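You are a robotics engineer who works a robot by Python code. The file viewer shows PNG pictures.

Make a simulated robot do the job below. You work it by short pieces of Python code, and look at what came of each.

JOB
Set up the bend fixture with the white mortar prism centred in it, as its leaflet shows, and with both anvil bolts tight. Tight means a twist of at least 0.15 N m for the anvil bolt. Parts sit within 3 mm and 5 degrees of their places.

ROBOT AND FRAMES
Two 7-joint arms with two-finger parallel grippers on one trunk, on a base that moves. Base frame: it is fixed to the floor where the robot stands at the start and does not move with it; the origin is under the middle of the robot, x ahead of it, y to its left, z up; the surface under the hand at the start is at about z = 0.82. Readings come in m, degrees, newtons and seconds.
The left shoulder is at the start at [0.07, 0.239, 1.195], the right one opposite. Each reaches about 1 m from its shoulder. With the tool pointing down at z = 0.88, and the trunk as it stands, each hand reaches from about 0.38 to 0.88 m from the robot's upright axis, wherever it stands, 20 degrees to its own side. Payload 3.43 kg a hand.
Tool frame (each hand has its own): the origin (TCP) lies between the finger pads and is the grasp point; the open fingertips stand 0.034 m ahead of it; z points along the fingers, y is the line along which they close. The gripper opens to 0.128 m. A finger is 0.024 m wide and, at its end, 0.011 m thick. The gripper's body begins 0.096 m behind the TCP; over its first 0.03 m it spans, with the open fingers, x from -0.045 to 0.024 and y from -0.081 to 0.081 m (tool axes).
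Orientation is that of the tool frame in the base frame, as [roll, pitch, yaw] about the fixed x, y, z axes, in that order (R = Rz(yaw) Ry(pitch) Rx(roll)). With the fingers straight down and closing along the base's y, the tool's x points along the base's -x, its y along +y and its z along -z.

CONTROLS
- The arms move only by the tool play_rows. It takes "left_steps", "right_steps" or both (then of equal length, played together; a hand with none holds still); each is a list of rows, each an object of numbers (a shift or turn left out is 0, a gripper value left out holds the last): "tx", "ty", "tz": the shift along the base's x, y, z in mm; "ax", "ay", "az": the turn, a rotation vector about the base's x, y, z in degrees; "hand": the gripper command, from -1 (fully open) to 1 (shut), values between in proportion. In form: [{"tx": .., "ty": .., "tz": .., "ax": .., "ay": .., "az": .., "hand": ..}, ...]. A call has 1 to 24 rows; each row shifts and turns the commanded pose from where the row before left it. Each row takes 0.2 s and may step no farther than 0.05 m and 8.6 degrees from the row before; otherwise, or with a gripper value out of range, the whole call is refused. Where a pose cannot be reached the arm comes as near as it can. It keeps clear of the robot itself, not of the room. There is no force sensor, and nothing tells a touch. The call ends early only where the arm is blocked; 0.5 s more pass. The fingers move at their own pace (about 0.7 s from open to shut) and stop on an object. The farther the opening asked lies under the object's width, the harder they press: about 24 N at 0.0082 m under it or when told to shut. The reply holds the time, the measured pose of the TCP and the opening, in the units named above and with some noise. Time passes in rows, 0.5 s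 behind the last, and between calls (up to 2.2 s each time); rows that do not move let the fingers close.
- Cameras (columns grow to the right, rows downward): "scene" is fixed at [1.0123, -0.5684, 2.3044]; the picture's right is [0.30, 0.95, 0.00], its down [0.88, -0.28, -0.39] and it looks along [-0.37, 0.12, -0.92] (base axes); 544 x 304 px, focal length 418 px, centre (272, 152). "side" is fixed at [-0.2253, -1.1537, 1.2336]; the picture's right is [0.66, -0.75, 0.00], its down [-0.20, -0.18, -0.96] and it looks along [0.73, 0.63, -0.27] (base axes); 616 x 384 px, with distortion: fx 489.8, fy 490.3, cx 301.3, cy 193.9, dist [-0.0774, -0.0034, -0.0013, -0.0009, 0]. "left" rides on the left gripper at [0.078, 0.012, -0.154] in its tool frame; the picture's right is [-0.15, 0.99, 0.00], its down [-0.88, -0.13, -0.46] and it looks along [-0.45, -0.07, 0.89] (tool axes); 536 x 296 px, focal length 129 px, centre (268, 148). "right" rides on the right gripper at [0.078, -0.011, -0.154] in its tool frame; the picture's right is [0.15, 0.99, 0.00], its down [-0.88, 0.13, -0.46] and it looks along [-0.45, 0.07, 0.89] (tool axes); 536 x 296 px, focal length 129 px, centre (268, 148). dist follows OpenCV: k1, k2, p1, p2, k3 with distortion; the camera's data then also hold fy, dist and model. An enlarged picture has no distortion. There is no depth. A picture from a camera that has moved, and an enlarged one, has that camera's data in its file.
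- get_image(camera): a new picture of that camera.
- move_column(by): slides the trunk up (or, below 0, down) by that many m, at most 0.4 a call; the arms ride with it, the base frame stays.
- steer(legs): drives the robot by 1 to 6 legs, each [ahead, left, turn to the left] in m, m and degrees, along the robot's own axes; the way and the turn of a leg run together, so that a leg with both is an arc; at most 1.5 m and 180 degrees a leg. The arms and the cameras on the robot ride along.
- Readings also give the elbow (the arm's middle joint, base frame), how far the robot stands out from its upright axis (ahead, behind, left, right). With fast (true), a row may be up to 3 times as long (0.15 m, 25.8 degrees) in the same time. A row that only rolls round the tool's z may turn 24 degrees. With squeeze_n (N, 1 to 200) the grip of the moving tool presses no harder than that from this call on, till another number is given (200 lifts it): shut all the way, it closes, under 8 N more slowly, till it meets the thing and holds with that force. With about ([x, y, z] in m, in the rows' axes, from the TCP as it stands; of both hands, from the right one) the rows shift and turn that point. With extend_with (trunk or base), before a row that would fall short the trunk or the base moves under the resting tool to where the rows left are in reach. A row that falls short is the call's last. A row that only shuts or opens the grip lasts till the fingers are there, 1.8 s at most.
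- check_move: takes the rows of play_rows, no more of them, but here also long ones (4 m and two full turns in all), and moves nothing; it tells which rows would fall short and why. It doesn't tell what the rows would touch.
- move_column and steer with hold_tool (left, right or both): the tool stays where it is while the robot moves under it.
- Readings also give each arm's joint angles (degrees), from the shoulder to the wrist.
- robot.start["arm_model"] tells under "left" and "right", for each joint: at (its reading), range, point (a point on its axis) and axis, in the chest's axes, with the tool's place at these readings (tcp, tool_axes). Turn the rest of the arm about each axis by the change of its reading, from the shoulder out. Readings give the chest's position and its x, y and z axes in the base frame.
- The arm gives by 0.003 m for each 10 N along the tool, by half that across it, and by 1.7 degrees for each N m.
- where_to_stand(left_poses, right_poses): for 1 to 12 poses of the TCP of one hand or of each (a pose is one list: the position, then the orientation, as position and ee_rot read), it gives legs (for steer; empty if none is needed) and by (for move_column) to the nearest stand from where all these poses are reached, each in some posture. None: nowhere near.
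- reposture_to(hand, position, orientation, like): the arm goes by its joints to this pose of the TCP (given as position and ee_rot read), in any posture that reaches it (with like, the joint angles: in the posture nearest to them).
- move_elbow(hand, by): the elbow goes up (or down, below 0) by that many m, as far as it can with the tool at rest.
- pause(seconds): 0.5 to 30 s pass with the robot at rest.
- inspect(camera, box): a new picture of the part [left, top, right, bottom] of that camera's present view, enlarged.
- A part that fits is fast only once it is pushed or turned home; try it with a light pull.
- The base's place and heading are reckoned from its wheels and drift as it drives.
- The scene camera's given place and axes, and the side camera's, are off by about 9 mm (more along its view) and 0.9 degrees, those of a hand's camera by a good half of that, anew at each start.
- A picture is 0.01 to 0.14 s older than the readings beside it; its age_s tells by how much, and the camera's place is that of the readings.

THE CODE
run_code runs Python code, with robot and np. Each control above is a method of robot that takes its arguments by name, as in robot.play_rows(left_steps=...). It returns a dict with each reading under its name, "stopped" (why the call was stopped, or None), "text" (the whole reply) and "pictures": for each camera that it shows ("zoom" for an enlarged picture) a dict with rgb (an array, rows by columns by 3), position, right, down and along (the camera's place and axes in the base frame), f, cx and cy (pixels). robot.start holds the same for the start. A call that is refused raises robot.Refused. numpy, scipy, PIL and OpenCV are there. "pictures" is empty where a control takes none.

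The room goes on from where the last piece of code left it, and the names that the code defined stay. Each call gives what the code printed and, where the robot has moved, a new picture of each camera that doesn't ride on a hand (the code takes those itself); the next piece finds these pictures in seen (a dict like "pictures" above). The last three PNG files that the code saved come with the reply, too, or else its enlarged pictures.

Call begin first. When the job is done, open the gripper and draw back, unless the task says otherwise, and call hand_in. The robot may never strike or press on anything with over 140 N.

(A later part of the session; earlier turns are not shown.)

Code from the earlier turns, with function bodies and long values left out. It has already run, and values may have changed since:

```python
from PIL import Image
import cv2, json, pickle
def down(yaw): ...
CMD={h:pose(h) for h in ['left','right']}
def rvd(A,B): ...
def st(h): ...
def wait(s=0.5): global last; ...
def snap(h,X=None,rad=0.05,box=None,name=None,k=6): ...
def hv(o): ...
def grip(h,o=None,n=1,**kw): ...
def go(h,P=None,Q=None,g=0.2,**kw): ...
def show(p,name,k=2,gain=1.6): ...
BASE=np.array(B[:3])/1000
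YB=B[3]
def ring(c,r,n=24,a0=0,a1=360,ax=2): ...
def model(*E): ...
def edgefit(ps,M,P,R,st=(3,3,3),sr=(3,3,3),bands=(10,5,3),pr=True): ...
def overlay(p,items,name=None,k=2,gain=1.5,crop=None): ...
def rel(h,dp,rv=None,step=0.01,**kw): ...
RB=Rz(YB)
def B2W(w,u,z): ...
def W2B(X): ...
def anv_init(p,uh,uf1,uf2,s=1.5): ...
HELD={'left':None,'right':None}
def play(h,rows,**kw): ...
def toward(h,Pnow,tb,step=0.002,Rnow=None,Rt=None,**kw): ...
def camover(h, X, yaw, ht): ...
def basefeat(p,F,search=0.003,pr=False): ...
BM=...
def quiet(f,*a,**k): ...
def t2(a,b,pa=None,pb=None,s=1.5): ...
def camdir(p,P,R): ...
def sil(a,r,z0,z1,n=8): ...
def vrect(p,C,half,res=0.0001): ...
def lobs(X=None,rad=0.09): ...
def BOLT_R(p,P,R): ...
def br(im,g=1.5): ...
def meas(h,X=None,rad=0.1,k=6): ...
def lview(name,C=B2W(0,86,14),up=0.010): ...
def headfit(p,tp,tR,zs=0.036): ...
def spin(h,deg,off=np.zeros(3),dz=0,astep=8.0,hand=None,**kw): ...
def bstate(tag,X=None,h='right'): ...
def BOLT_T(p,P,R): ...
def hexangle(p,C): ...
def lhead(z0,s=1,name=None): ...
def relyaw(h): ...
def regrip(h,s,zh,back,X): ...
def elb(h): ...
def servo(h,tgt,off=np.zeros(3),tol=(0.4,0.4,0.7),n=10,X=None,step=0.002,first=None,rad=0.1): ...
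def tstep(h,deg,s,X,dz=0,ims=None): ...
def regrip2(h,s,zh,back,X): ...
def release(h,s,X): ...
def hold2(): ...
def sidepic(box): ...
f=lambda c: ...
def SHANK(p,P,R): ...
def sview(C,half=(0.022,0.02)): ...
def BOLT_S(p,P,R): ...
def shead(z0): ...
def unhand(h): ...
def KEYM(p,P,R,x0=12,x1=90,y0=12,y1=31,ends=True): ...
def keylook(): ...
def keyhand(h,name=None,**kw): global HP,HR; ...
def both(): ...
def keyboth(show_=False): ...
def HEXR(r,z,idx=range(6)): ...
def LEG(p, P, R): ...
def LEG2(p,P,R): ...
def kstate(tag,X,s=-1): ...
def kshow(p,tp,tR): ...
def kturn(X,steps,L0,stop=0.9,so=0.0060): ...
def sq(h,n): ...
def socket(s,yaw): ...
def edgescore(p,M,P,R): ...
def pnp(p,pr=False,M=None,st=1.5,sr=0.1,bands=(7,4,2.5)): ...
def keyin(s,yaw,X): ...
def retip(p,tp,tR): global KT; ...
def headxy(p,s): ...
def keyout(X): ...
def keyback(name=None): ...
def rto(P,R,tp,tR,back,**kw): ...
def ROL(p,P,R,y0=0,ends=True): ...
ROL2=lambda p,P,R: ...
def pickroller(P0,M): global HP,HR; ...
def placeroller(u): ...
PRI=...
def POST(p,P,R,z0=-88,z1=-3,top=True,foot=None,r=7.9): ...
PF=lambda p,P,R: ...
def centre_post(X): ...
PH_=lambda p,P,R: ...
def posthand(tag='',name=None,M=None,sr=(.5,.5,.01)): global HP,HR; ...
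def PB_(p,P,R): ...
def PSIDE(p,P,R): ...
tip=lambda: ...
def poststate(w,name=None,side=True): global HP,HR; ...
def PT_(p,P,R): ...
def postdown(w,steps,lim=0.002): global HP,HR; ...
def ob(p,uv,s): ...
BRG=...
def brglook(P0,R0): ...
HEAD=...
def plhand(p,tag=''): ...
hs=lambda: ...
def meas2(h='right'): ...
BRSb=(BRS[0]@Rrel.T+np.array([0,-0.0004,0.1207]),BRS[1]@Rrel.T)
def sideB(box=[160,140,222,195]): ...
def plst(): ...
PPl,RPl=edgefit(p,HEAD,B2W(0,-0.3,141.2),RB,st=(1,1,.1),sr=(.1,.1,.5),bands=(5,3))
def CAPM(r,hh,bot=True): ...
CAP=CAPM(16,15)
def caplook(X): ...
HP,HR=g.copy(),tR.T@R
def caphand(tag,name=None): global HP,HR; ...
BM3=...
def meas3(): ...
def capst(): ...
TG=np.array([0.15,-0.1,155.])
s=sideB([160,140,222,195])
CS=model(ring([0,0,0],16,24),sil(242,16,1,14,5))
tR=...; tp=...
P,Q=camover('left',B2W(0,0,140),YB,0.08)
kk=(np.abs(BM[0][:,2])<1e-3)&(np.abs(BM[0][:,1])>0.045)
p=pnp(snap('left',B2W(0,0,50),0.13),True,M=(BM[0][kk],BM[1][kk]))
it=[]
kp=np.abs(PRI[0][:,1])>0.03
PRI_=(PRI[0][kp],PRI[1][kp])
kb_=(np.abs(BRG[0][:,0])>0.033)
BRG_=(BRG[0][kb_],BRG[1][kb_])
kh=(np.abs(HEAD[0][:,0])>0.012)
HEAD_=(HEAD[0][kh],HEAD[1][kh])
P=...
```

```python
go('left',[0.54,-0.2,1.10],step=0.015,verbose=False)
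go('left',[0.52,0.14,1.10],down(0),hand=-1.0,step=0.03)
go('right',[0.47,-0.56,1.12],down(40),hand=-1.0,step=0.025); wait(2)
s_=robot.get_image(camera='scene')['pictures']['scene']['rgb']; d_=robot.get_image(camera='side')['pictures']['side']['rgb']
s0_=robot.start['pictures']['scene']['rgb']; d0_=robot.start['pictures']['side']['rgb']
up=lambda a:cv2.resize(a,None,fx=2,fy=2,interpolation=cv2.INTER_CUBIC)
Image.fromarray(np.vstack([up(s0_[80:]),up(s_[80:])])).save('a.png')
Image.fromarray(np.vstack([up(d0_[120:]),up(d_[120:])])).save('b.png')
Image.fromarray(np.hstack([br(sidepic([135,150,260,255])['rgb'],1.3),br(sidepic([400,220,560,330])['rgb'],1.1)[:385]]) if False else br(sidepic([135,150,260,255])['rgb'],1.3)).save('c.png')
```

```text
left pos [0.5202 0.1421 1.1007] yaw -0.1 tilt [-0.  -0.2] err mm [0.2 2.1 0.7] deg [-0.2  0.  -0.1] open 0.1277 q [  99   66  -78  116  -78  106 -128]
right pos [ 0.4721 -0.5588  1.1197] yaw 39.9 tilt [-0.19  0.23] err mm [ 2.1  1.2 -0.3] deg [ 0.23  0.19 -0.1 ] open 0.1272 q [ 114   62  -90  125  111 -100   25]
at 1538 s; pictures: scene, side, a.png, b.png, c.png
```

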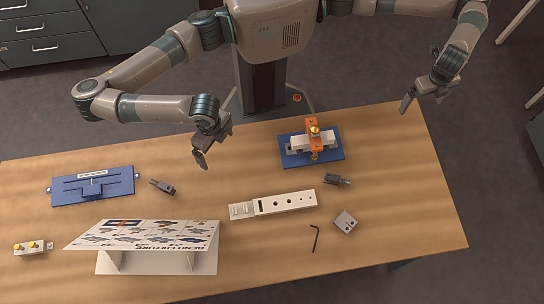

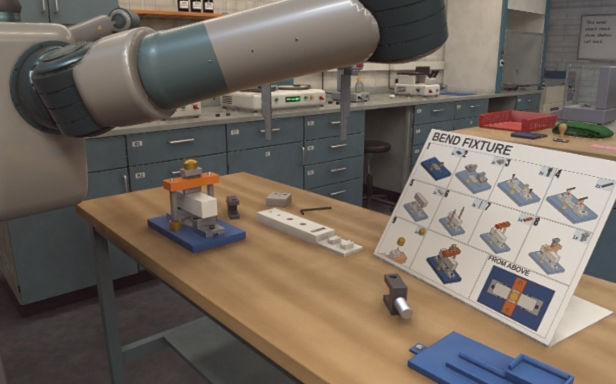

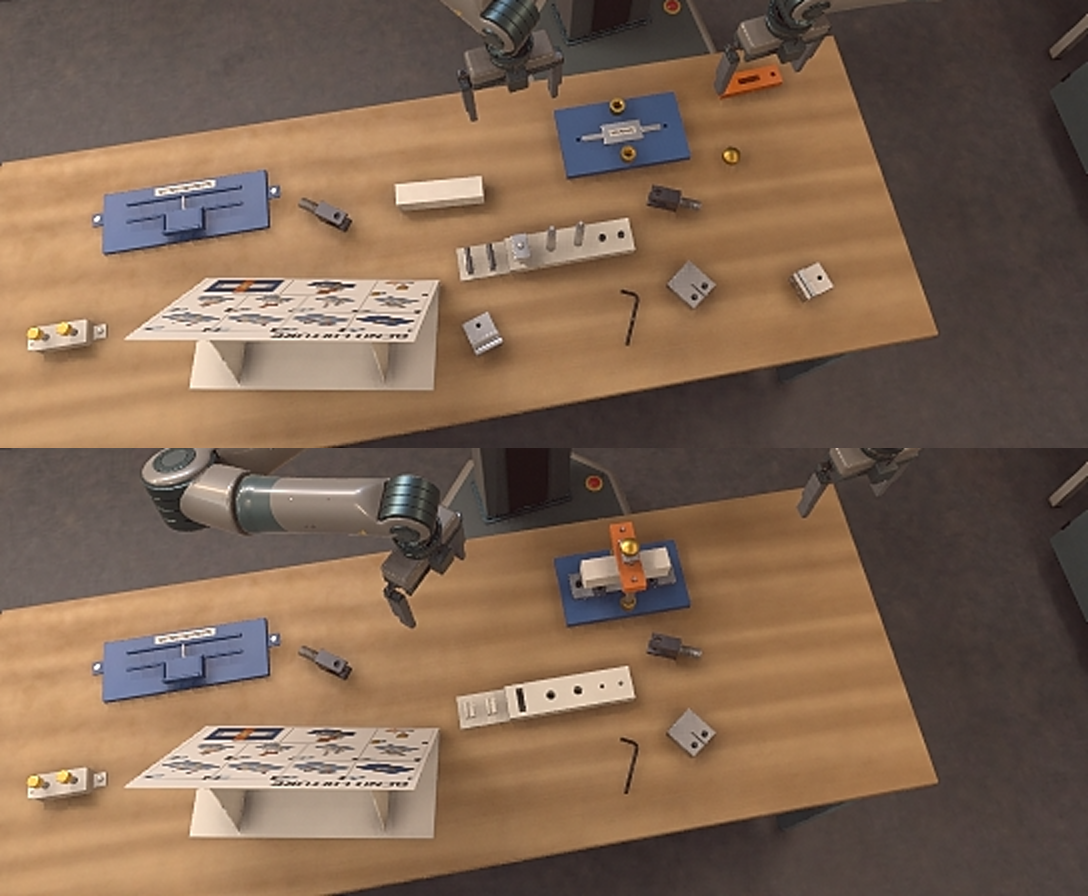

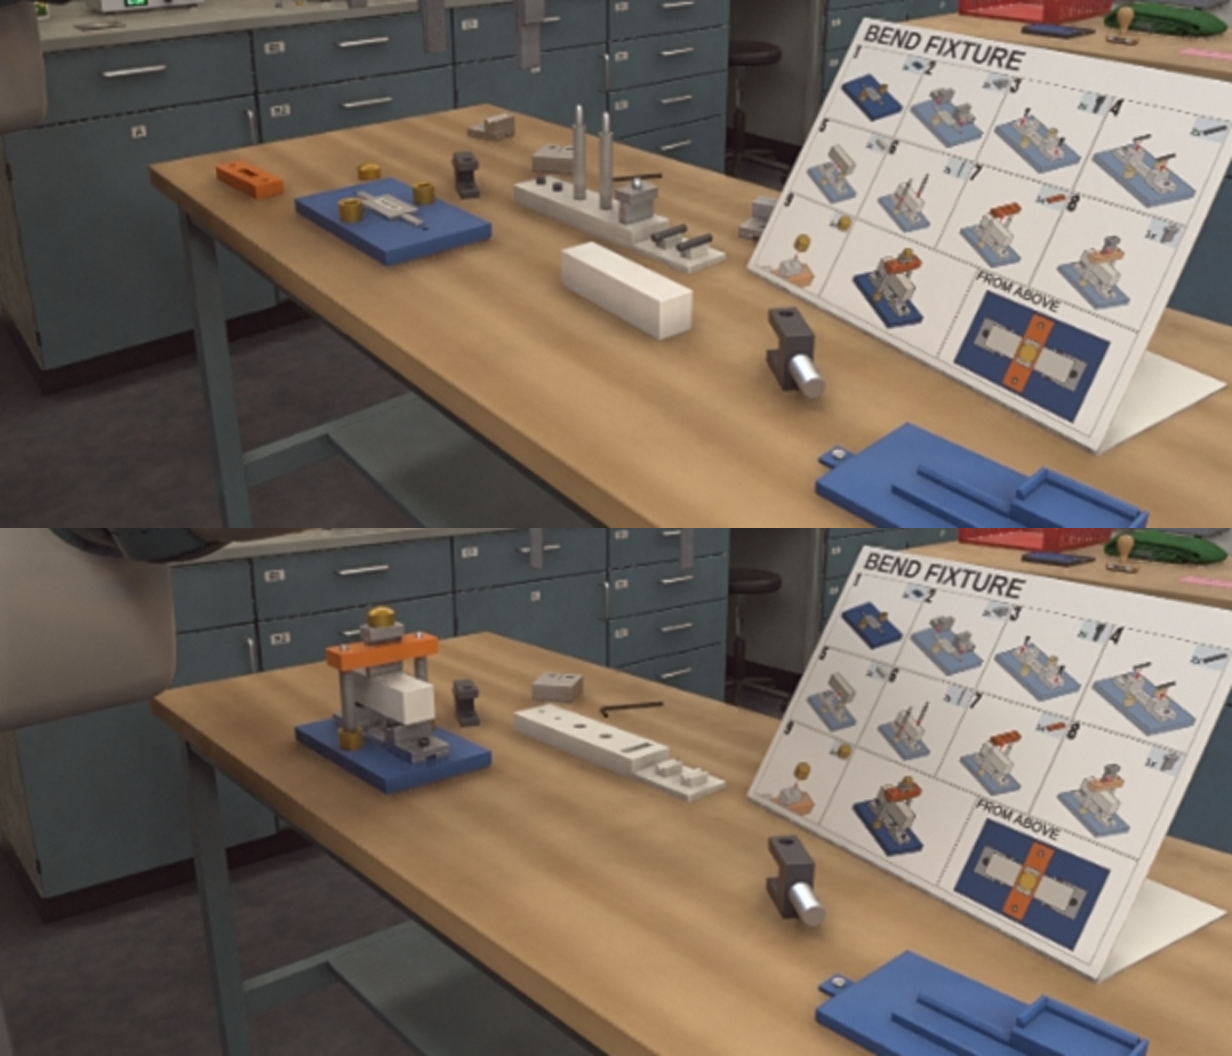

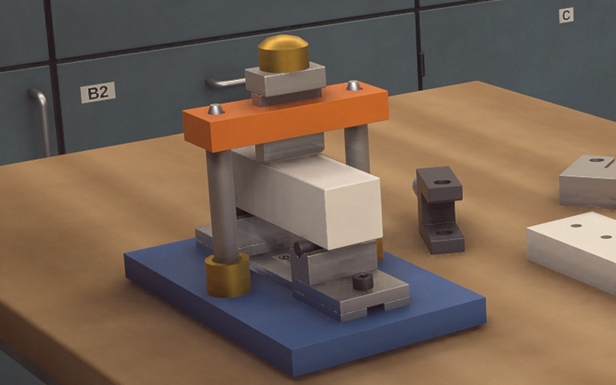

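Request:
hand_in()

```text
Handed in.
```

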